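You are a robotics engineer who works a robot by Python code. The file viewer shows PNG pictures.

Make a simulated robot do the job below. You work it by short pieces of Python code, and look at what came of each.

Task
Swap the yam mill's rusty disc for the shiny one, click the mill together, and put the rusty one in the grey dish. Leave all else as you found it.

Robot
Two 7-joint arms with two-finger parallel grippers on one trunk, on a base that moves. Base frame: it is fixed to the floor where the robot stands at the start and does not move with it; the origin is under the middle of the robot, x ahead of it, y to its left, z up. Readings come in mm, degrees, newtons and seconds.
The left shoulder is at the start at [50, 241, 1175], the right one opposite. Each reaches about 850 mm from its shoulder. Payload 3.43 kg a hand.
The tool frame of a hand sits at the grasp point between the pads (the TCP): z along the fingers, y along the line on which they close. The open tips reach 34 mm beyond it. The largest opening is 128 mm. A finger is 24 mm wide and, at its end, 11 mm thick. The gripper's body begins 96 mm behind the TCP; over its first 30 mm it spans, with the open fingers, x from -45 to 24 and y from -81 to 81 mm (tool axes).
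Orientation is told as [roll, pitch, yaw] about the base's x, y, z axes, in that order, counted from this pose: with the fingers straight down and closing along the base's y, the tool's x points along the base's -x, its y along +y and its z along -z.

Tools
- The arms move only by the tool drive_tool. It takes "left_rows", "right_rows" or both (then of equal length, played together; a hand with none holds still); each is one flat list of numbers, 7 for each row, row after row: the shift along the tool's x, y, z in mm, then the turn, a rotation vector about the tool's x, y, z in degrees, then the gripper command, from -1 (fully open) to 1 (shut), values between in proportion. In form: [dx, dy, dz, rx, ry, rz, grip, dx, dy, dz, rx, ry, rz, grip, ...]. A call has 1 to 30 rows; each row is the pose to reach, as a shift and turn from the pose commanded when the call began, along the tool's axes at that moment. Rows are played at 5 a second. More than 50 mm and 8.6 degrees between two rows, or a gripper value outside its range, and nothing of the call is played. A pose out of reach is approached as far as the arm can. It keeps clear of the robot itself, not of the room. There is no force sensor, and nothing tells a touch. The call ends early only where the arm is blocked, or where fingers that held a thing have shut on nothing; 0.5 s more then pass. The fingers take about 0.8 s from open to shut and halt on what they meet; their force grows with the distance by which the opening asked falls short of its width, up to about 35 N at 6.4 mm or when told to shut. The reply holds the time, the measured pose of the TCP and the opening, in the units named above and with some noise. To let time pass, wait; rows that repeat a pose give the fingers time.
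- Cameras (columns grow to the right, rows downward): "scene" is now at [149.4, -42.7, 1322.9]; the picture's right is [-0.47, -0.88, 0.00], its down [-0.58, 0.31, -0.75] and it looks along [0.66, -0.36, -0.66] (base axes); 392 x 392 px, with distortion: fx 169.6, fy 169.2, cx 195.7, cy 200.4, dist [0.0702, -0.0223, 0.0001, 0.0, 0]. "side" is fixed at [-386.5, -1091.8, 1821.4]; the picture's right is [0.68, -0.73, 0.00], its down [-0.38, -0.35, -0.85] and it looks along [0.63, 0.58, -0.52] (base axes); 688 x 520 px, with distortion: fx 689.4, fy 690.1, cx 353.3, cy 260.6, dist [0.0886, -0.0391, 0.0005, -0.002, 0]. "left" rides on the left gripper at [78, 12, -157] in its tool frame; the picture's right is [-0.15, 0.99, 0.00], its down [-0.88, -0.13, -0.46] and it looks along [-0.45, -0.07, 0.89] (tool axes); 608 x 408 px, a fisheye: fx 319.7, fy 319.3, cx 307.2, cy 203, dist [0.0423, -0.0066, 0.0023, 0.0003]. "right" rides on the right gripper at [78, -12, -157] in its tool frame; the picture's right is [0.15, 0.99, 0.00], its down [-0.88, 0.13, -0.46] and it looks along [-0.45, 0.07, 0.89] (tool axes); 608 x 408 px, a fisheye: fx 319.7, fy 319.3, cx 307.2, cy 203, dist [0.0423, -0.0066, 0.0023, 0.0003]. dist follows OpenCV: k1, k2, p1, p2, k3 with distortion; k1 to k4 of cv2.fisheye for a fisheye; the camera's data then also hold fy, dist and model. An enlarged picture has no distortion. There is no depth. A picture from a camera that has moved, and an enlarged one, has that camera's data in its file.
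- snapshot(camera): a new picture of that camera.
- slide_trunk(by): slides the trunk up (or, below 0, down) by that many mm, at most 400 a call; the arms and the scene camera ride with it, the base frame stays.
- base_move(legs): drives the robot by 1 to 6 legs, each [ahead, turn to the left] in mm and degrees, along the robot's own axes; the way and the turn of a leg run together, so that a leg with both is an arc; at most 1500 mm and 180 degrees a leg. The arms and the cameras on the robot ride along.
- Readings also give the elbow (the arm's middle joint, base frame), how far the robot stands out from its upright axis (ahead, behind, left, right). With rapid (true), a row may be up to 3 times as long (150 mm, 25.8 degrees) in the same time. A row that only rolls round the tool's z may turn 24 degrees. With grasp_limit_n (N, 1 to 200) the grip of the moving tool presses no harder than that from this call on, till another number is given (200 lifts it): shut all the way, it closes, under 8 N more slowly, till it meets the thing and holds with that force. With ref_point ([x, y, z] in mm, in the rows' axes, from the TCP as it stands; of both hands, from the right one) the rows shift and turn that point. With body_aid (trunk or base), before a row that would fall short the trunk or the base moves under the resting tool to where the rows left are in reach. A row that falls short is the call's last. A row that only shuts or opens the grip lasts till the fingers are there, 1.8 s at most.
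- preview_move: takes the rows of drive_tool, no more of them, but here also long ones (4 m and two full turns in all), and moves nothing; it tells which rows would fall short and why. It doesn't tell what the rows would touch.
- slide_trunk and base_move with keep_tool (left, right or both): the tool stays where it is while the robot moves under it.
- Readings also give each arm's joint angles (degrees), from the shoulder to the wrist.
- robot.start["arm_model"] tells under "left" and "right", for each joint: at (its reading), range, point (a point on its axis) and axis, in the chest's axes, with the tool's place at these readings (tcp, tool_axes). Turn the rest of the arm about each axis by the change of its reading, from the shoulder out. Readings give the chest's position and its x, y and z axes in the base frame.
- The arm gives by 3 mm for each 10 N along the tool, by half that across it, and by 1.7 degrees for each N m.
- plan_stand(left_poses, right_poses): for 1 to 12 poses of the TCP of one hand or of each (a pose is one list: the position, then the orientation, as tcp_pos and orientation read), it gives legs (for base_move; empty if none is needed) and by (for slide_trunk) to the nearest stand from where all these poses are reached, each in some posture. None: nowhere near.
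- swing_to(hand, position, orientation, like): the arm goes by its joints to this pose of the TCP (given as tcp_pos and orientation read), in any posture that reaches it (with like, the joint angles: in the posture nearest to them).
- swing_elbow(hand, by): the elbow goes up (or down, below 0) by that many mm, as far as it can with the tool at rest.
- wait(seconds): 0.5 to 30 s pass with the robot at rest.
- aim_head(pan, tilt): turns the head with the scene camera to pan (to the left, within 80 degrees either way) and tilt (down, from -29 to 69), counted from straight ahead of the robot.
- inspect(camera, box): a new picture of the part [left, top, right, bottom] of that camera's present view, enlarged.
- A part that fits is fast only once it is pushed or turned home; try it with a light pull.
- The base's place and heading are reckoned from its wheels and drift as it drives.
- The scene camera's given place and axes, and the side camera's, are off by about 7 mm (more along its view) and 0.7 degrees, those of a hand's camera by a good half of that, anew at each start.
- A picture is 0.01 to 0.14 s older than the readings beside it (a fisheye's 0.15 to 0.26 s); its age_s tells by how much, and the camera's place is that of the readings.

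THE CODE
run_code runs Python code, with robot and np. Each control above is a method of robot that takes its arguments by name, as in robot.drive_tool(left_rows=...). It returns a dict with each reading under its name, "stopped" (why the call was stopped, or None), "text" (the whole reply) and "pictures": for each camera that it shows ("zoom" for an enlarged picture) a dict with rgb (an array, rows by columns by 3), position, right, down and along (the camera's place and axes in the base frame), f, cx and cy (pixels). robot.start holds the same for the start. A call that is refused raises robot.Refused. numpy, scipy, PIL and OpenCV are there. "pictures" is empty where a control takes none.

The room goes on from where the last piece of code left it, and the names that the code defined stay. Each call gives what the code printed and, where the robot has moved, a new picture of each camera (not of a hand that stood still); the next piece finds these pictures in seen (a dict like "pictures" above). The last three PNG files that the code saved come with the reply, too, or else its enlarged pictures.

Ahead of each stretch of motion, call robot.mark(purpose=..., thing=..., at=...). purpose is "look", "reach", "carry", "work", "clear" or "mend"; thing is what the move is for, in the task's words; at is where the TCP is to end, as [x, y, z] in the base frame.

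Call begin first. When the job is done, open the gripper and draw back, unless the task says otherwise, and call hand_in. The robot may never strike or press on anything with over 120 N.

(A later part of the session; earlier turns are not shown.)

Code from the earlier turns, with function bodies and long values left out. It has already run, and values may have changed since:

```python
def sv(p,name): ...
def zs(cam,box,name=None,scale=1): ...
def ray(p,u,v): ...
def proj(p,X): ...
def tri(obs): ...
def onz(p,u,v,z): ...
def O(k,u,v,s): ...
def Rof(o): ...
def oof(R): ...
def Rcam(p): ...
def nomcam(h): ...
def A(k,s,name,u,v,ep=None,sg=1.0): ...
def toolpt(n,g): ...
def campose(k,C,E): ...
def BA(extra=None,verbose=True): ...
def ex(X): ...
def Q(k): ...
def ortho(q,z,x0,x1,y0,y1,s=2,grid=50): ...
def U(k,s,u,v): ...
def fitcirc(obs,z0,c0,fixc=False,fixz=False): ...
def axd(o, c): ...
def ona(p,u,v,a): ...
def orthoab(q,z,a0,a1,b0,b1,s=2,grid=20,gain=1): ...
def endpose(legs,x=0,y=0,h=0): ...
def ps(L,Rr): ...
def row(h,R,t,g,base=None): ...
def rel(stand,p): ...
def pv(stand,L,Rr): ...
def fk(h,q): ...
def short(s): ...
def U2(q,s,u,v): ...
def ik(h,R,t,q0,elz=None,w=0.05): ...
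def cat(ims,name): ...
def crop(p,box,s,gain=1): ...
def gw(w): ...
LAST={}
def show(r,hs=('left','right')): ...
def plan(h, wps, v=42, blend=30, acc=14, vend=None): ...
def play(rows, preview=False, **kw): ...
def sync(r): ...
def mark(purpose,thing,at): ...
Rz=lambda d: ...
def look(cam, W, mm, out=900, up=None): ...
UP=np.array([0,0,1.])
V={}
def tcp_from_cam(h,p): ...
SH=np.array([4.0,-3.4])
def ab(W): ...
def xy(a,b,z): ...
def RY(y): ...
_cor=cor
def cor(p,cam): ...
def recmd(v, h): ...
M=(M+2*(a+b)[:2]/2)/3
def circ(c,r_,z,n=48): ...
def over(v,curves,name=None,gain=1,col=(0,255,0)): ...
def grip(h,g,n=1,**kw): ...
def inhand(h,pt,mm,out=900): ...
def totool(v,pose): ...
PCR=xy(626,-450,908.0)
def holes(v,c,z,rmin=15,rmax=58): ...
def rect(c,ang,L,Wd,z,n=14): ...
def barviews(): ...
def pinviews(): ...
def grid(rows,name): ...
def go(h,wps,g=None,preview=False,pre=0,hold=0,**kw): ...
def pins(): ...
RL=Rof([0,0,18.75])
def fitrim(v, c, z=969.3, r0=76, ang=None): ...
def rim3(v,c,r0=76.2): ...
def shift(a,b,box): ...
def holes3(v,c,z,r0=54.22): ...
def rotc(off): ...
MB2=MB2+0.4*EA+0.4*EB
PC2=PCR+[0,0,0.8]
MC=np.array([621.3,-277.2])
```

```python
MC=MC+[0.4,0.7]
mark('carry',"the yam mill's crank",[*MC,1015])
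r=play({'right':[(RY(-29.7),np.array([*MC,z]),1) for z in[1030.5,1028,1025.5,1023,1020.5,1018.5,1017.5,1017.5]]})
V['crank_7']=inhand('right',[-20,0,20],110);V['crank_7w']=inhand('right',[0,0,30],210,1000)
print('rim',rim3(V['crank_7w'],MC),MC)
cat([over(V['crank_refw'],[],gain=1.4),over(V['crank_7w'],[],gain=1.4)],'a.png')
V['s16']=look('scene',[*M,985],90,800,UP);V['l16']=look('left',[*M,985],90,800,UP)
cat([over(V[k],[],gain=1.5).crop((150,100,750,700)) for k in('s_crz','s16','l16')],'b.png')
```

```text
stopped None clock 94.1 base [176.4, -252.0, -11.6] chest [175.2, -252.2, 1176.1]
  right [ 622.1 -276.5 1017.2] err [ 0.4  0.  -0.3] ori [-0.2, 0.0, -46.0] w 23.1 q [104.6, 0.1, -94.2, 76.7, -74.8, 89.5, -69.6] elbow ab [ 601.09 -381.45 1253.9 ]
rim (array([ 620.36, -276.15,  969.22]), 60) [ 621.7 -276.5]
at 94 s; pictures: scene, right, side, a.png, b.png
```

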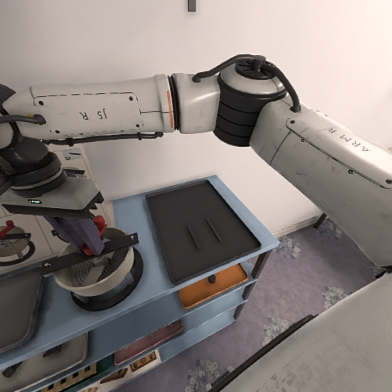

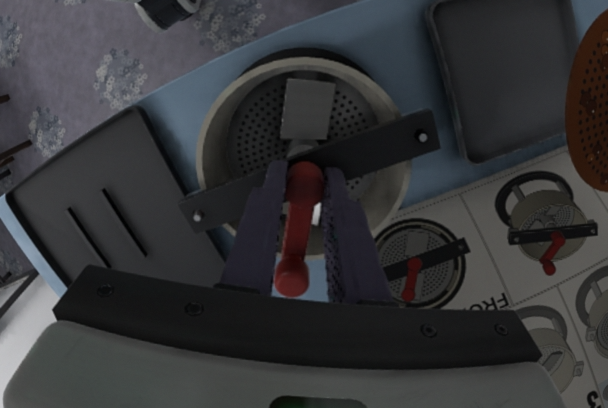

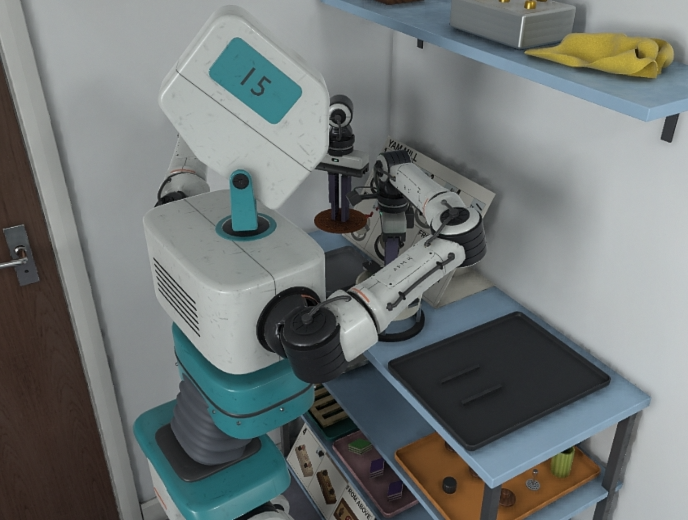

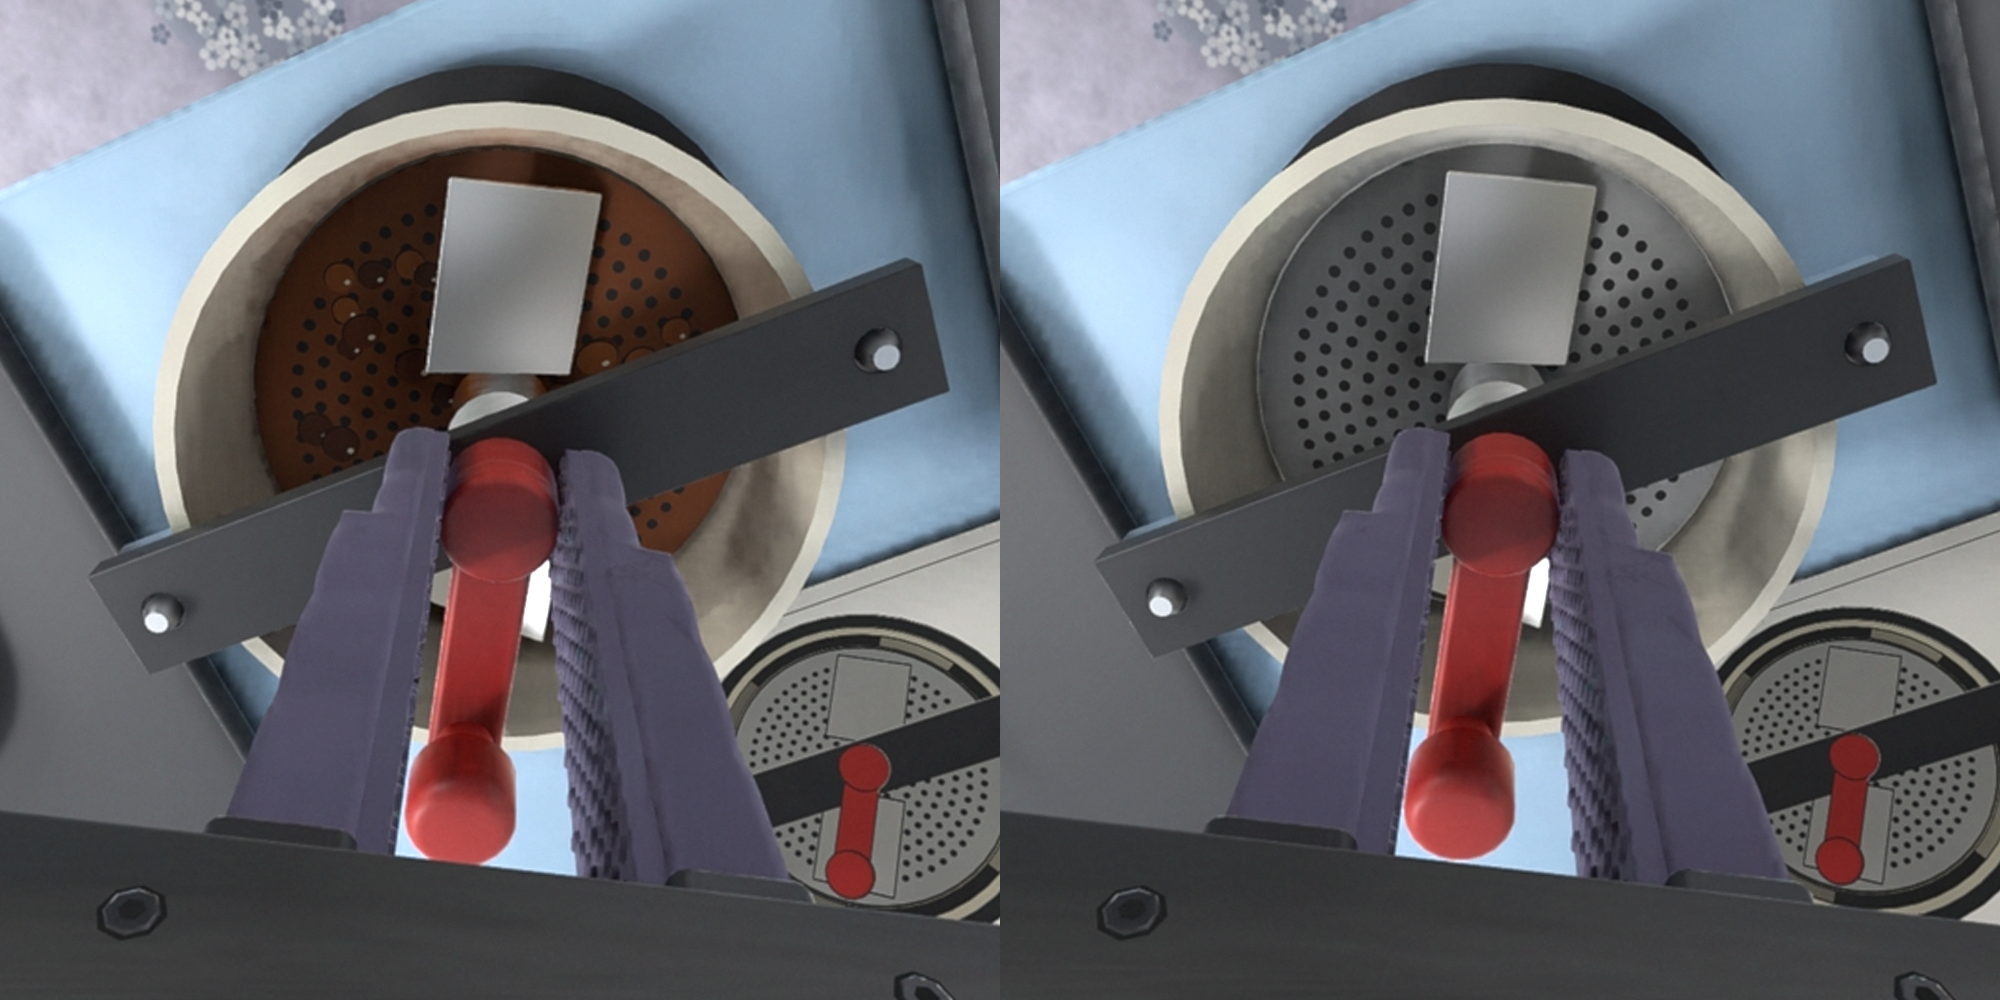

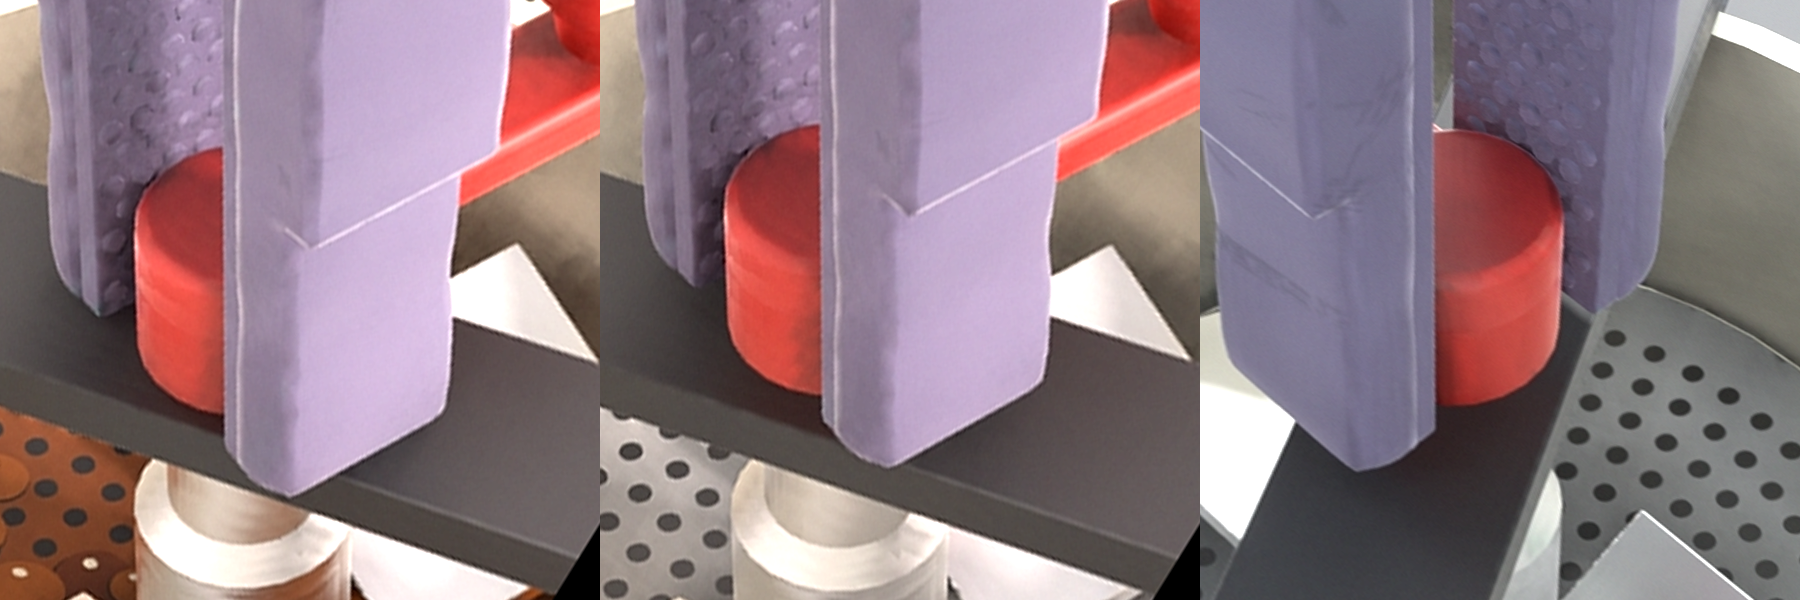

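```python
mark('work',"the yam mill's crank",[*MC,1013])
r=play({'right':[(RY(-29.7),np.array([*MC,z]),1) for z in[1015.5,1013,1010.5,1008,1005.8,1005.8,1005.8]]})
V['crank_8']=inhand('right',[-20,0,20],110);V['crank_8w']=inhand('right',[0,0,30],210,1000)
print('rim',rim3(V['crank_8w'],MC),MC)
cat([over(V['crank_ref'],[],gain=1.4),over(V['crank_8'],[],gain=1.4)],'a.png')
V['s17']=look('scene',[*M,985],90,800,UP);V['l17']=look('left',[*M,985],90,800,UP)
cat([over(V[k],[],gain=1.5).crop((150,100,750,700)) for k in('s_crz','s17','l17')],'b.png')
```

```text
stopped None clock 95.6 base [176.4, -252.0, -11.6] chest [175.8, -252.8, 1175.7]
  right [ 620.4 -276.7 1015.4] err [-1.3 -0.2  9.6] ori [0.0, 0.0, -45.8] w 23.1 q [104.1, 0.3, -94.4, 77.0, -75.3, 89.0, -69.6] elbow ab [ 600.92 -384.83 1247.6 ]
rim (array([ 620.9 , -275.72,  962.01]), 63) [ 621.7 -276.5]
at 96 s; pictures: scene, right, side, a.png, b.png
```

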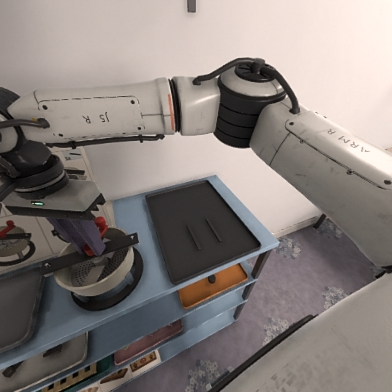

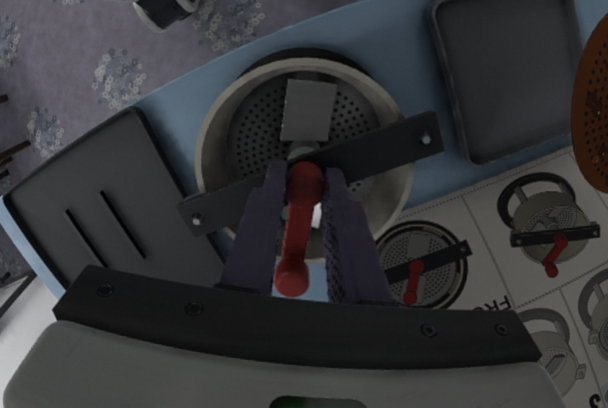

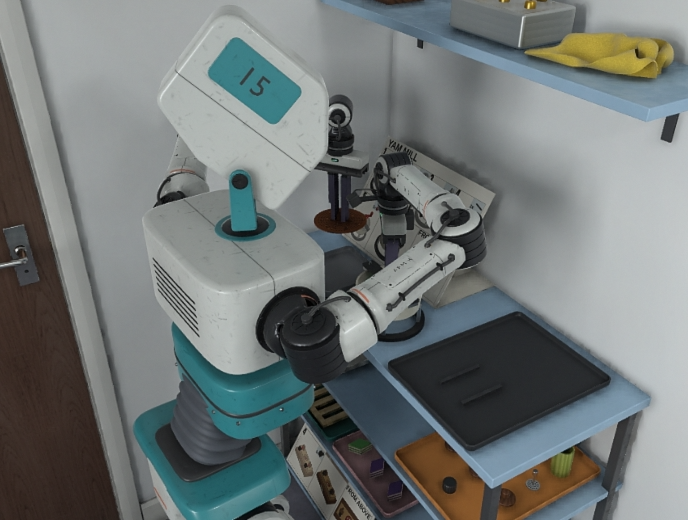

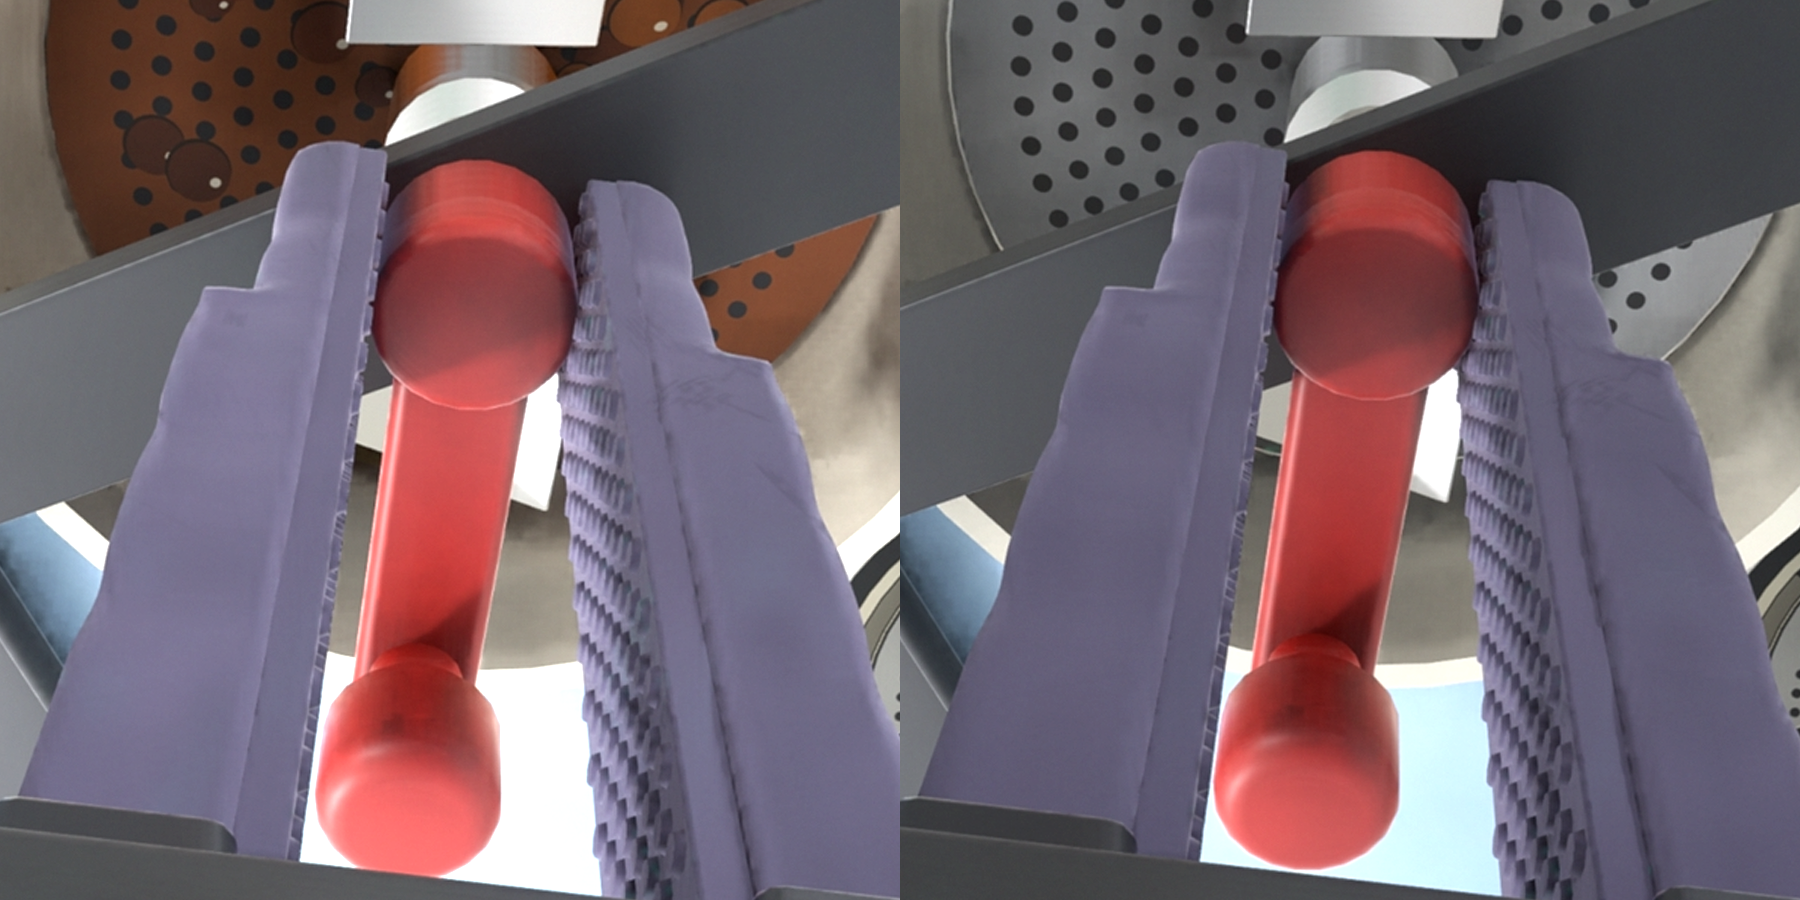

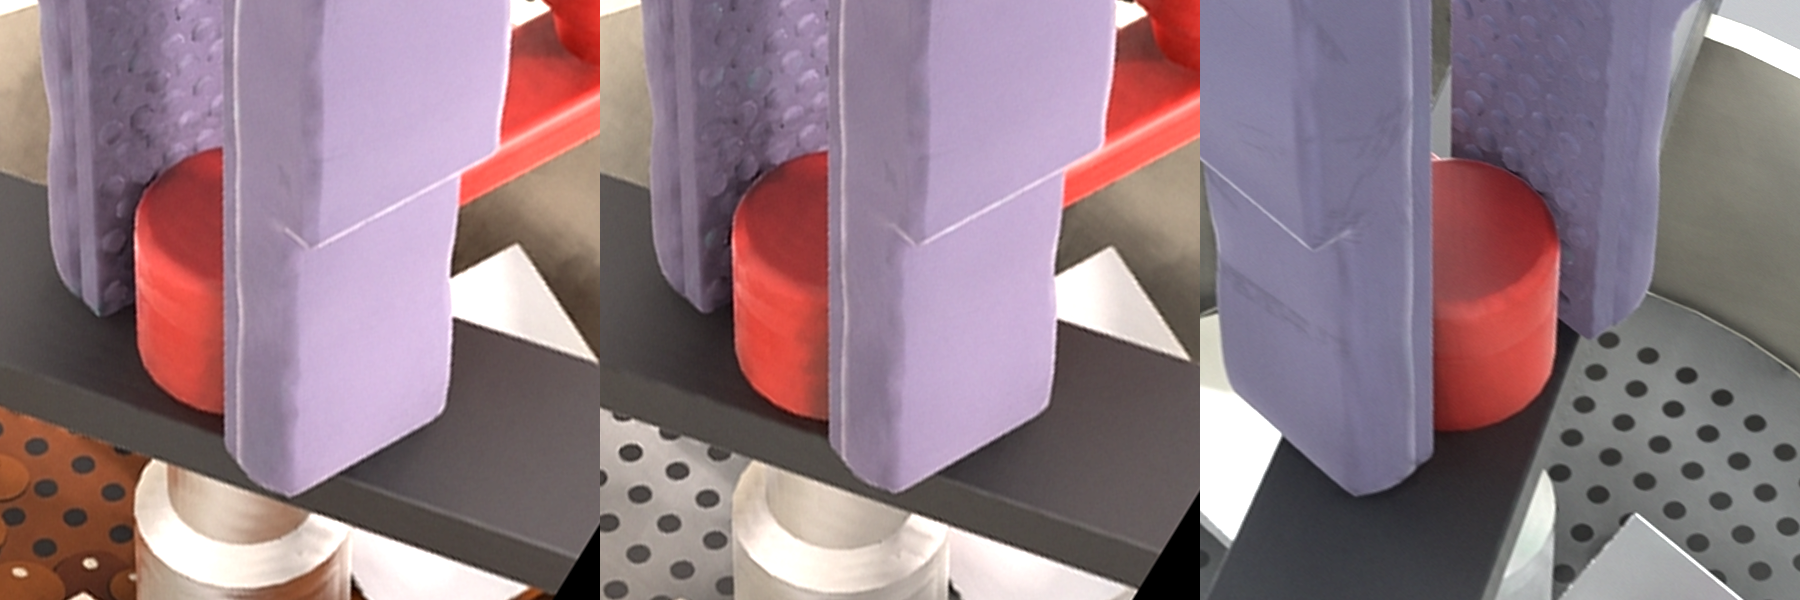

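```python
mark('work',"the yam mill's crank (light pull)",[*MC,1016.8])
r=play({'right':[(RY(-29.7),np.array([*MC,z]),1) for z in[1009,1012,1014.5,1016,1016.8,1016.8,1016.8]]})
V['crank_9']=inhand('right',[-20,0,20],110);V['crank_9w']=inhand('right',[0,0,30],210,1000)
print('rim',rim3(V['crank_9w'],MC),MC)
cat([over(V['crank_8'],[],gain=1.4),over(V['crank_9'],[],gain=1.4)],'a.png')
V['s18']=look('scene',[*M,985],90,800,UP)
cat([over(V[k],[],gain=1.5) for k in('s17','s18')],'b.png')
for n,box in{'blade':(430,160,470,200),'pinL':(850,315,910,380),'pinR':(135,580,195,640),'hub':(450,430,550,590)}.items(): print(n,shift(V['crank_8w'],V['crank_9w'],box))
for n,box in{'rotor hub':(275,590,510,690),'blade':(620,335,720,400),'crank':(275,250,370,520),'bar':(60,470,250,560)}.items(): print('scene',n,shift(V['s17'],V['s18'],box))
```

```text
stopped None clock 97.1 base [176.4, -252.0, -11.6] chest [174.8, -251.5, 1174.5]
  right [ 622.  -277.3 1015.3] err [ 0.3 -0.8 -1.5] ori [-0.2, 0.1, -45.7] w 23.1 q [105.1, 0.2, -95.3, 77.0, -74.0, 88.5, -69.8] elbow ab [ 602.45 -382.93 1253.6 ]
rim (array([ 620.94, -275.53,  971.88]), 62) [ 621.7 -276.5]
blade (array([0.44, 0.11]), 1.0)
pinL (array([-1.56, -2.44]), 0.99)
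pinR (array([ 2.33, -4.11]), 1.0)
hub (array([-0.11,  0.11]), 1.0)
scene rotor hub (array([ 1.56, -0.67]), 0.91)
scene blade (array([ 2., -7.]), 1.0)
scene crank (array([ 1.11, -8.56]), 0.98)
scene bar (array([-0.33, -1.22]), 0.99)
at 97 s; pictures: scene, side, a.png, b.png
```

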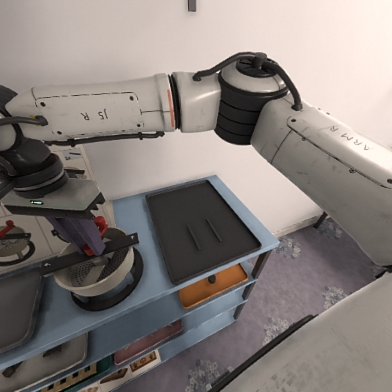

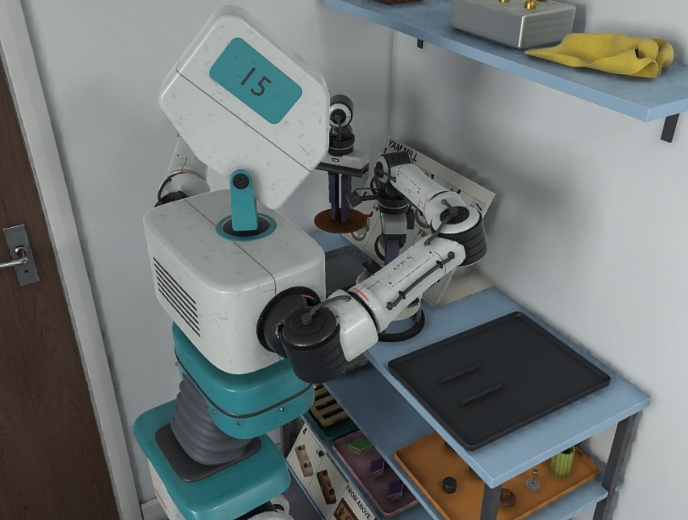

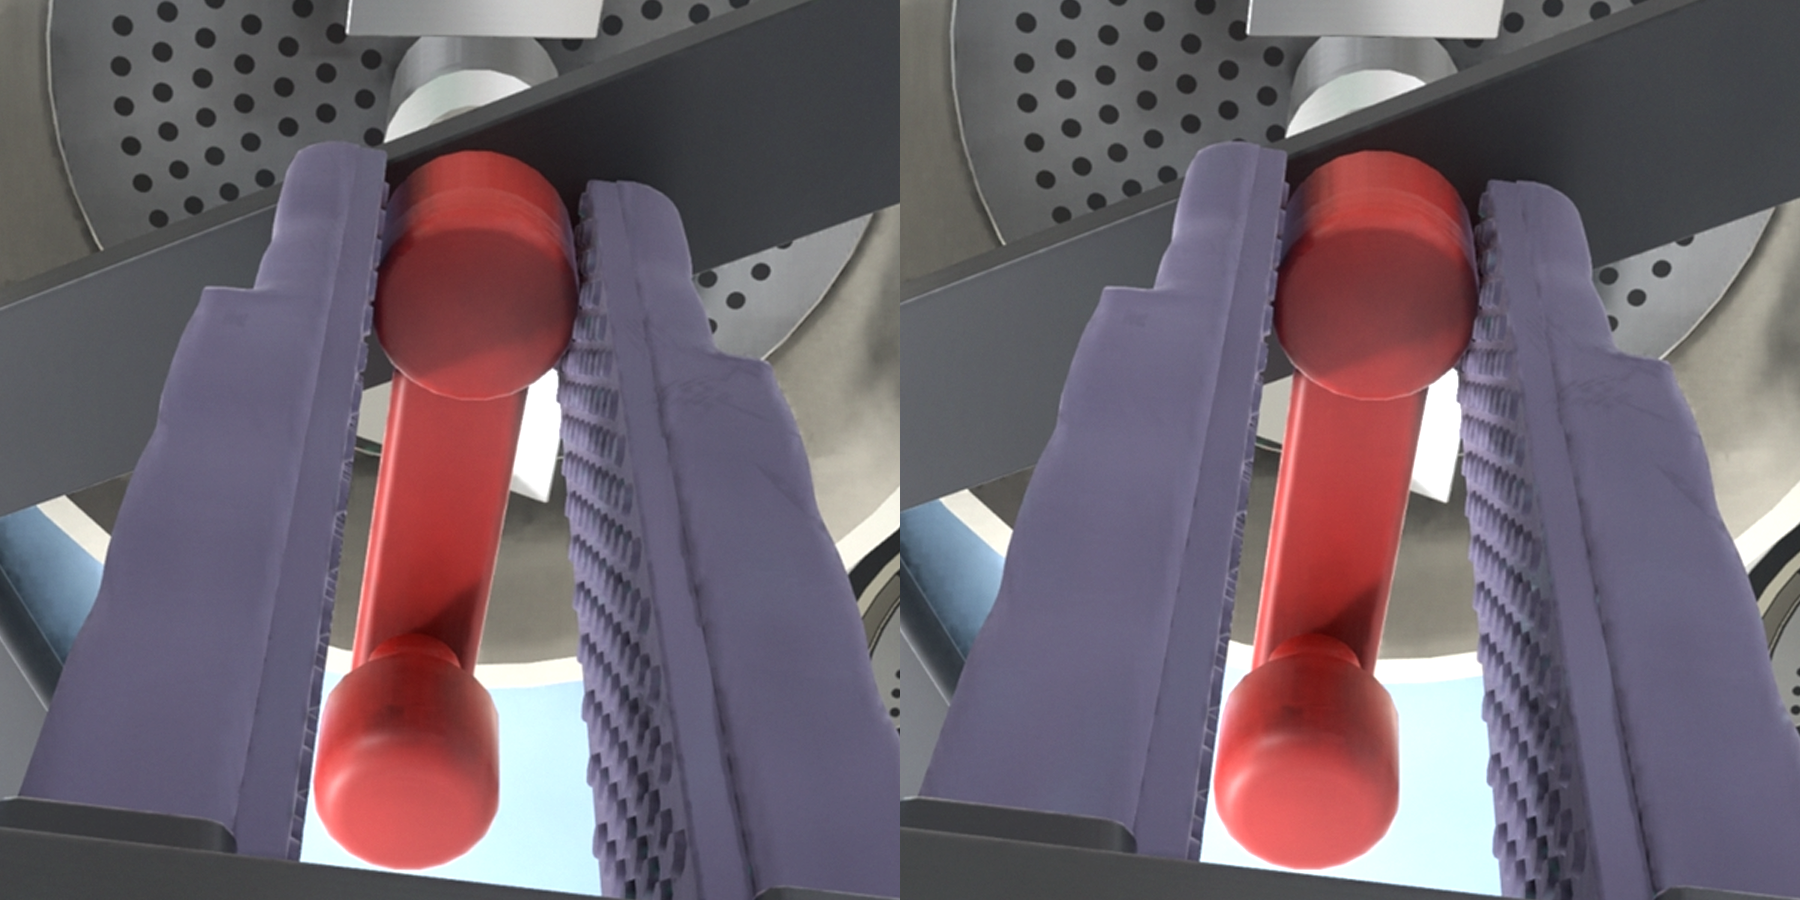

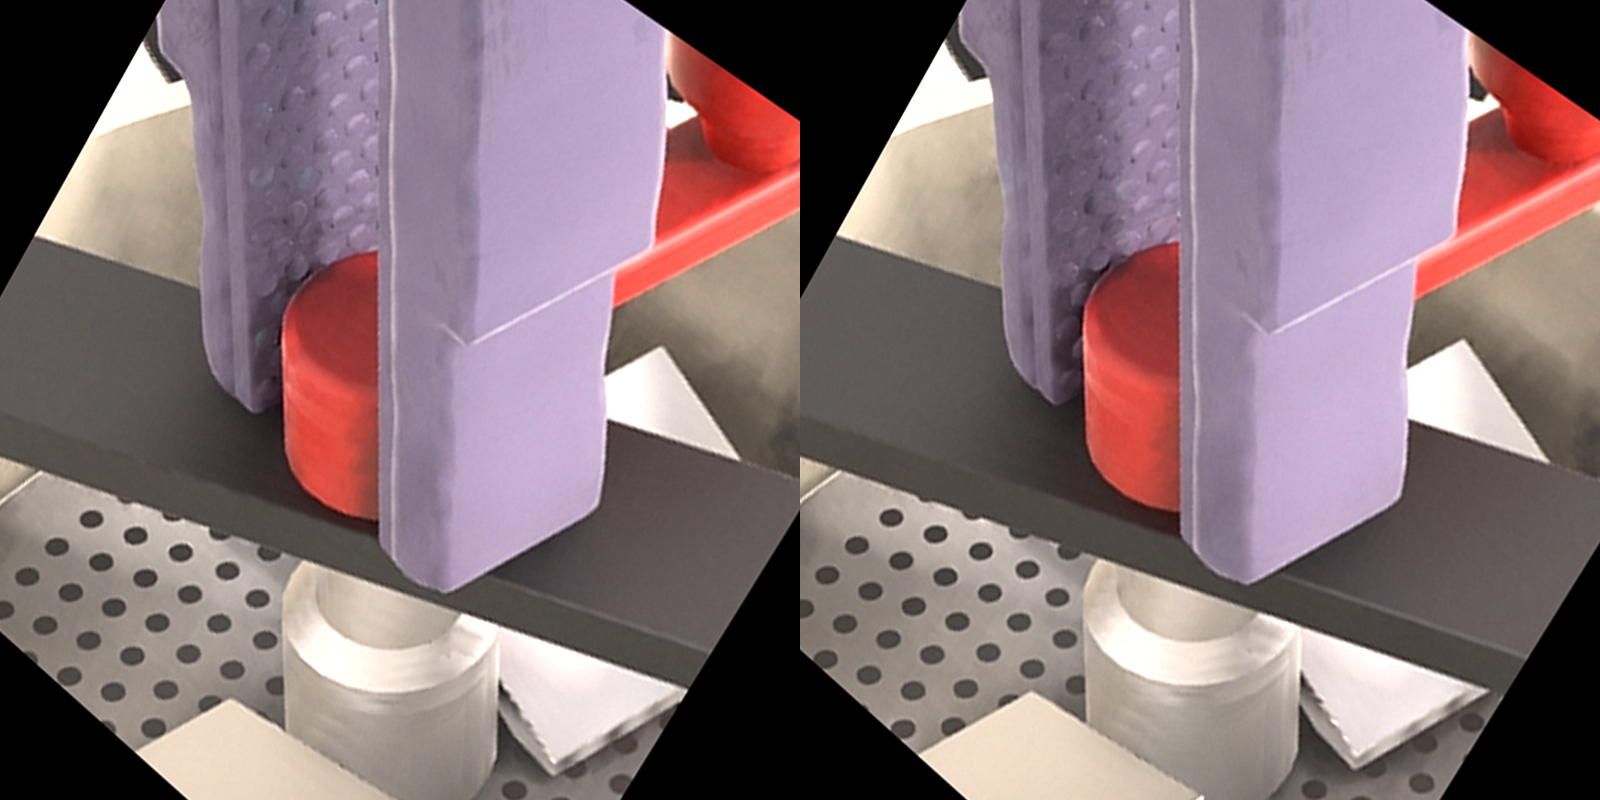

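```python
PE=xy(630,-300,1095)
mark('clear',"the yam mill's crank",PE)
play({'right':[(RY(-29.7),np.array([*MC,1012.8]),1),(RY(-29.7),np.array([*MC,1012.8]),gw(50)),(RY(-29.7),np.array([*MC,1012.8]),gw(50))]})
assert LAST['right_width']>40
pl_=plan('right',[(RY(-29.7),[*MC,1095]),(RY(-29.7),PE)],blend=28,acc=11)
play({'right':[(R,t,gw(50) if t[2]<1070 else -1) for R,t in pl_]})
V['s19']=look('scene',[618.2,-273.1,970],210,1000,UP);cat([over(V['s1'],[],gain=1.2),over(V['s19'],[],gain=1.2)],'a.png')
v=look('left',xy(672,141,887),280,900);over(v,[rect(xy(672,140,0)[:2],-16.15,170,168,886)],'b.png',1.3)
```

```text
stopped None clock 98.2 base [176.4, -252.0, -11.6] chest [174.5, -251.4, 1174.5]
  right [ 621.7 -277.4 1013.3] err [ 0.  -0.9  0.5] ori [-0.2, 0.1, -45.7] w 49.7 q [104.9, 0.1, -95.4, 76.8, -74.2, 88.4, -69.8] elbow ab [ 600.42 -382.37 1253.4 ]
stopped None clock 100.9 base [176.4, -252.0, -11.6] chest [174.5, -251.4, 1174.3]
  right [ 523.8 -467.6 1092.3] err [-1.49 -0.35 -2.7 ] ori [0.0, -0.1, -45.8] w 127.9 q [113.1, 39.0, -88.2, 110.4, -67.4, 98.8, -72.2] elbow ab [ 553.86 -585.21 1275.8 ]
at 101 s; pictures: scene, right, side, a.png, b.png
```

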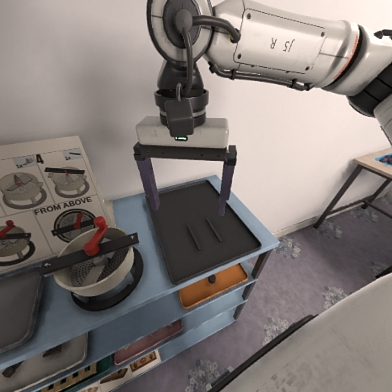

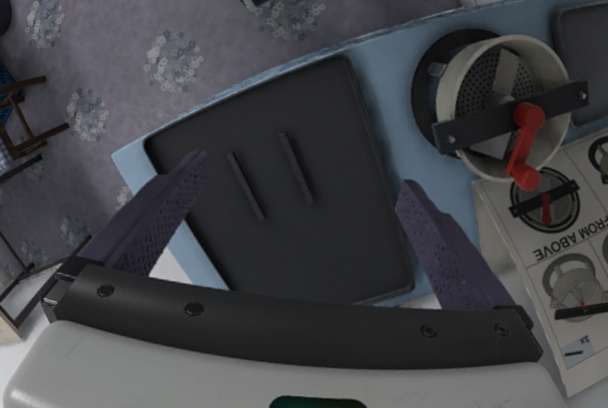

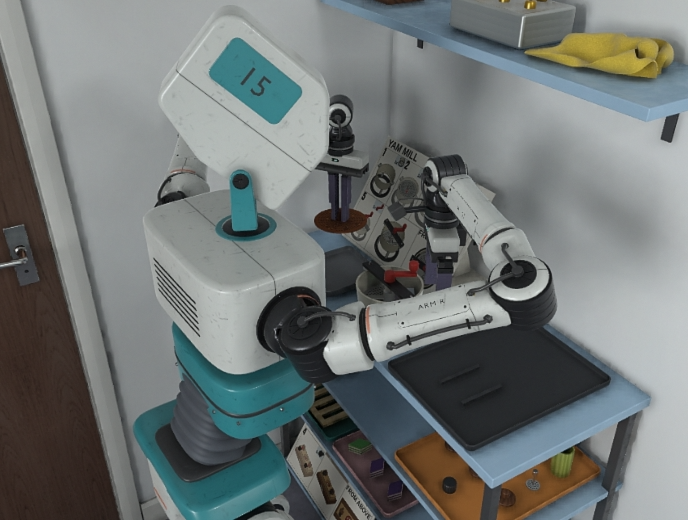

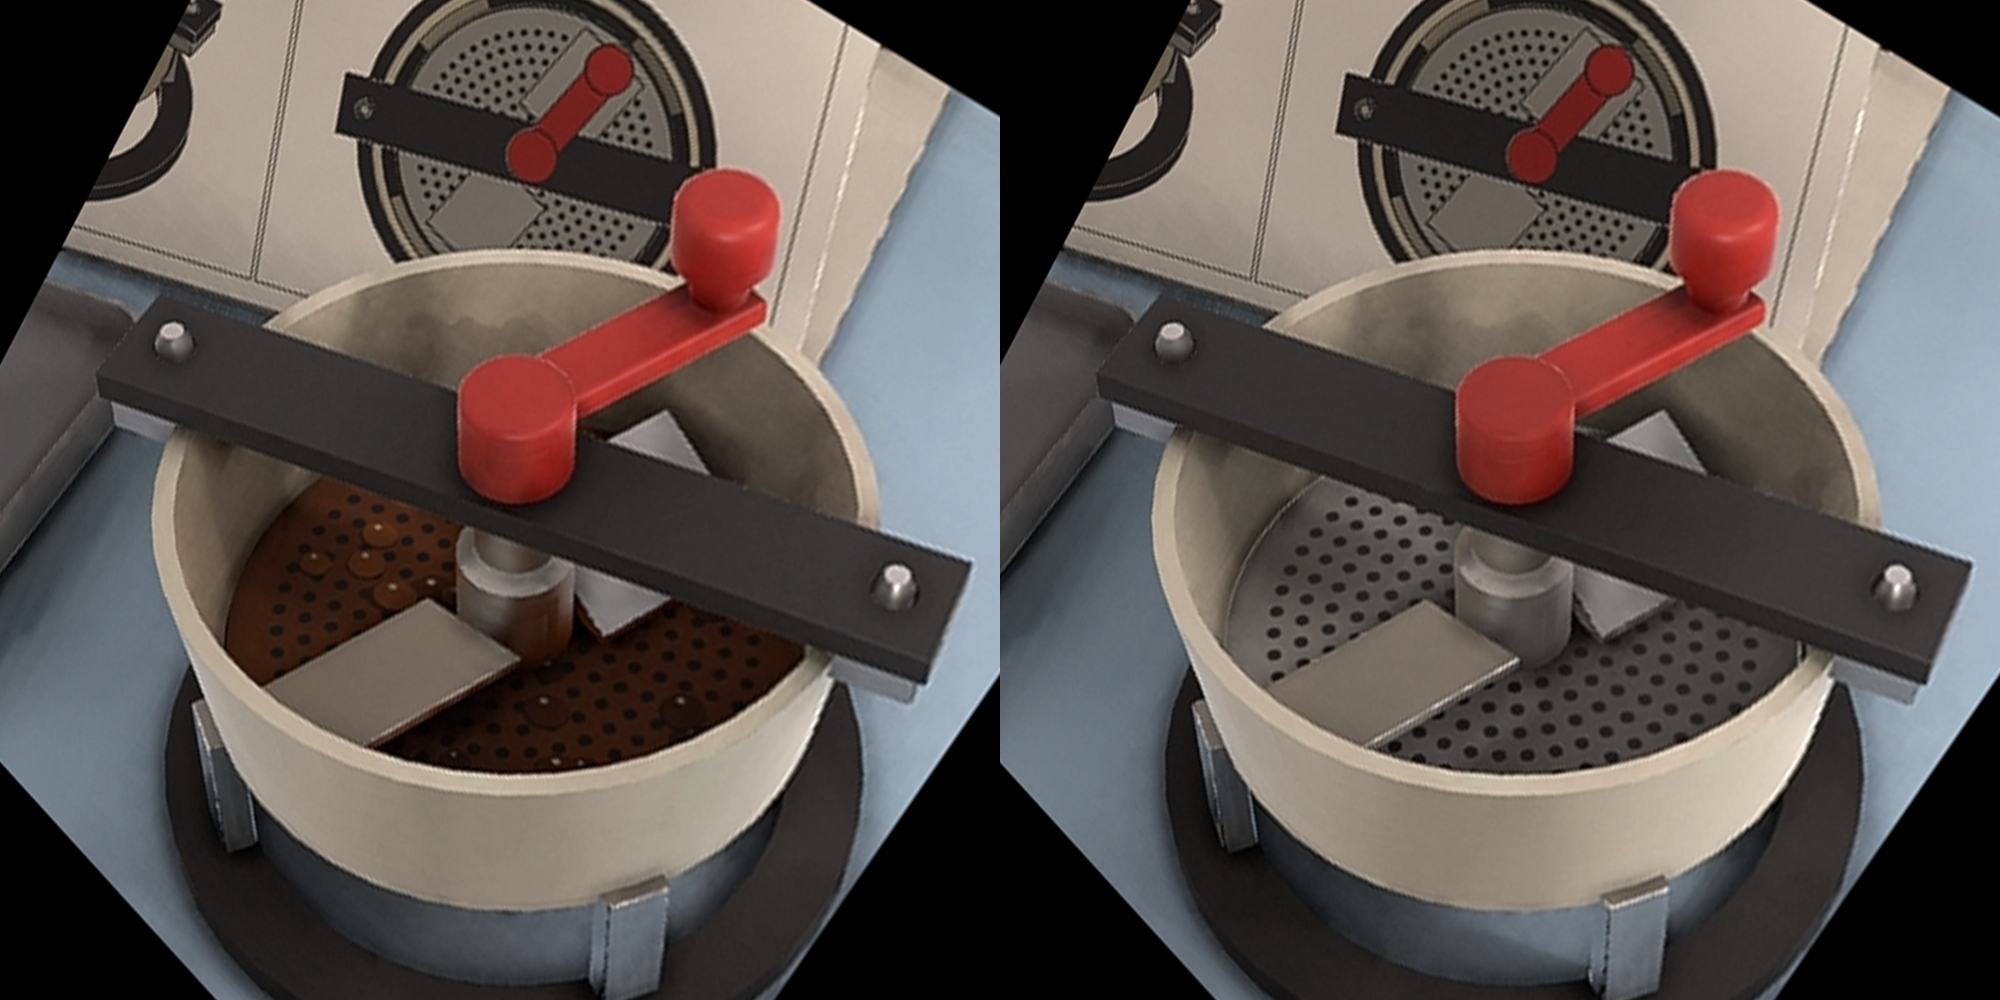

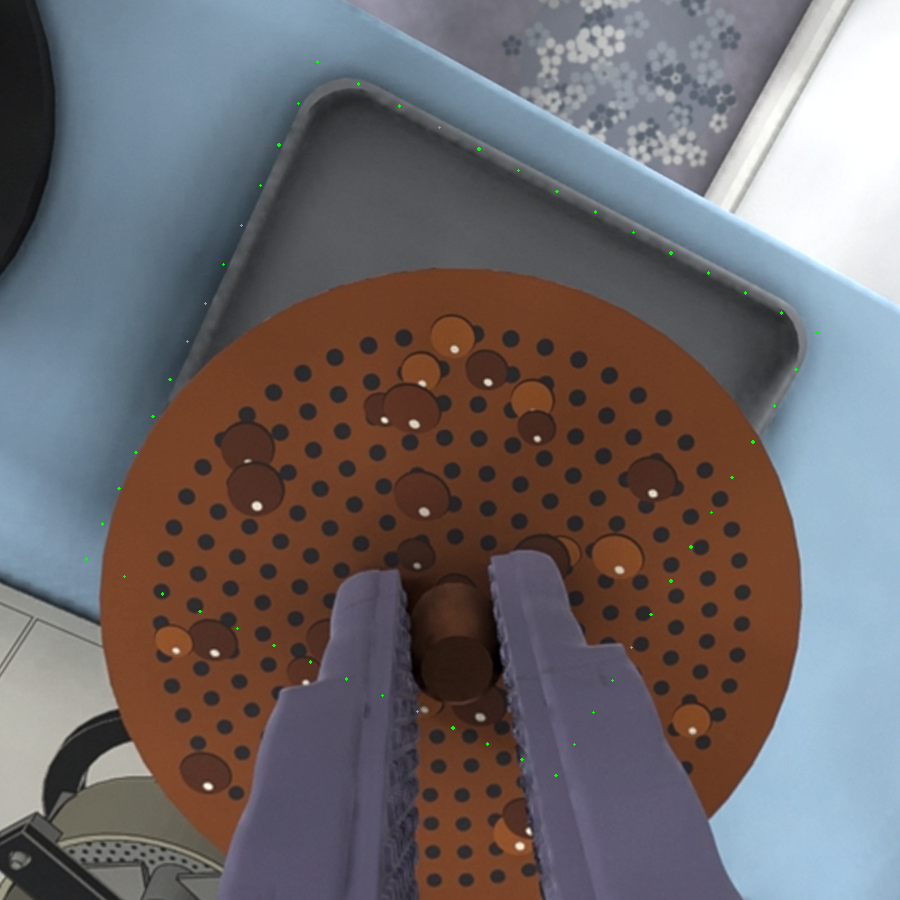

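```python
v=look('left',xy(400,375,50),500,900);sv(v,'a.png');V['wall']=v
def line(a0,b0,z0,a1,b1,z1,n=25): return np.linspace(xy(a0,b0,z0),xy(a1,b1,z1),n)
over(v,[line(200,b,0,560,b,0) for b in(360,380,400)],'a.png')
print(ab(v['position']))
p=_cor(robot.inspect(camera='side',box=[330,40,450,130])['pictures']['zoom'],'side');sv(p,'b.png');V['corner']=p
for b in(370,390,410):print(b,proj(p,xy(980,b,1300)-[*SH,0]))
print(LAST['stands out'],LAST['left_joint angles'],ab(LAST['left_elbow']))
Rc=np.array(LAST['chest axes']).T;tc=np.array(LAST['chest position']);q=np.array(LAST['left_joint angles'])
for z in np.linspace(1062,914,8):
    q,e_=ik('left',Rc.T@RL,Rc.T@(xy(672,140,z)-tc),q);print(round(z),q,ab(Rc@fk('left',q)[2][3]+tc))
```

```text
[ 609.72   99.07 1208.77]
370 [[373.52 143.33]]
390 [[349.68 132.92]]
410 [[326.21 122.67]]
[518.0, 280.0, 538.0, 479.0] [131.1, 49.3, -124.0, 96.8, -64.7, 86.5, -111.0] [ 413.53  292.8  1308.8 ]
1062 [ 131.08   49.27 -124.07   96.43  -64.82   86.68 -111.33] [ 412.32  291.45 1306.88]
1041 [ 129.31   49.81 -125.02   97.9   -66.4    84.05 -110.68] [ 414.57  293.77 1299.96]
1020 [ 127.44   50.19 -125.98   99.09  -68.02   81.42 -110.06] [ 417.31  295.53 1293.06]
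999 [ 125.46   50.4  -126.94  100.01  -69.66   78.78 -109.47] [ 420.55  296.73 1286.15]
977 [ 123.37   50.46 -127.89  100.66  -71.32   76.12 -108.91] [ 424.29  297.38 1279.17]
956 [ 121.18   50.36 -128.81  101.03  -72.96   73.46 -108.36] [ 428.52  297.48 1272.07]
935 [ 118.89   50.1  -129.7   101.12  -74.59   70.8  -107.83] [ 433.22  297.05 1264.77]
914 [ 116.5    49.69 -130.54  100.95  -76.17   68.15 -107.33] [ 438.36  296.09 1257.21]
at 101 s; pictures: a.png, b.png
```

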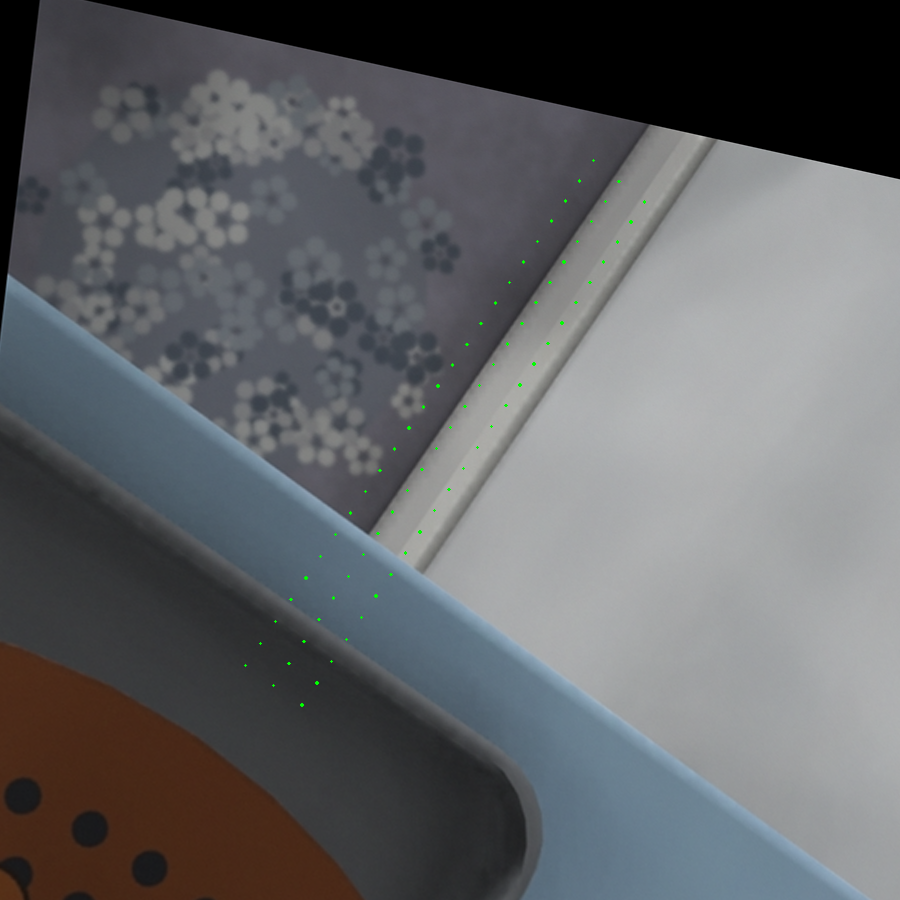

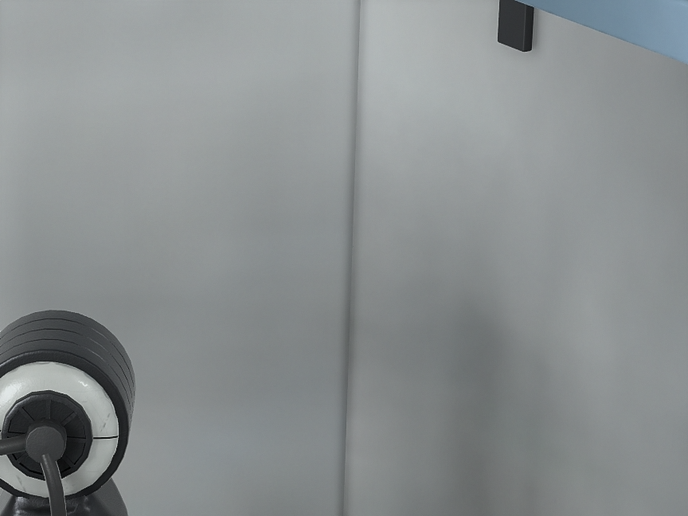

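```python
PD2=xy(671.5,140.5,913)
mark('carry',"the rusty disc",PD2)
r=go('left',[(RL,PD2)],v=30,acc=10,vend=4,hold=1)
print(LAST['stands out'])
v=look('left',xy(672,141,880),260,1000);V['dish1']=v;over(v,[],'a.png',1.3)
v=look('scene',xy(672,120,880),220,800,UP);V['dish1s']=v;over(v,[],'b.png',1.5)
```

```text
stopped None clock 103.3 base [176.4, -252.0, -11.6] chest [175.5, -252.3, 1176.5]
  left [688.7 -55.8 914.5] err [0.66 0.02 1.5 ] ori [-0.2, 0.1, 18.8] w 15.3 q [111.3, 52.5, -123.4, 101.3, -80.0, 71.9, -106.5] elbow ab [ 435.64  303.8  1240.7 ]
[517.0, 280.0, 550.0, 479.0]
at 103 s; pictures: scene, left, side, a.png, b.png
```

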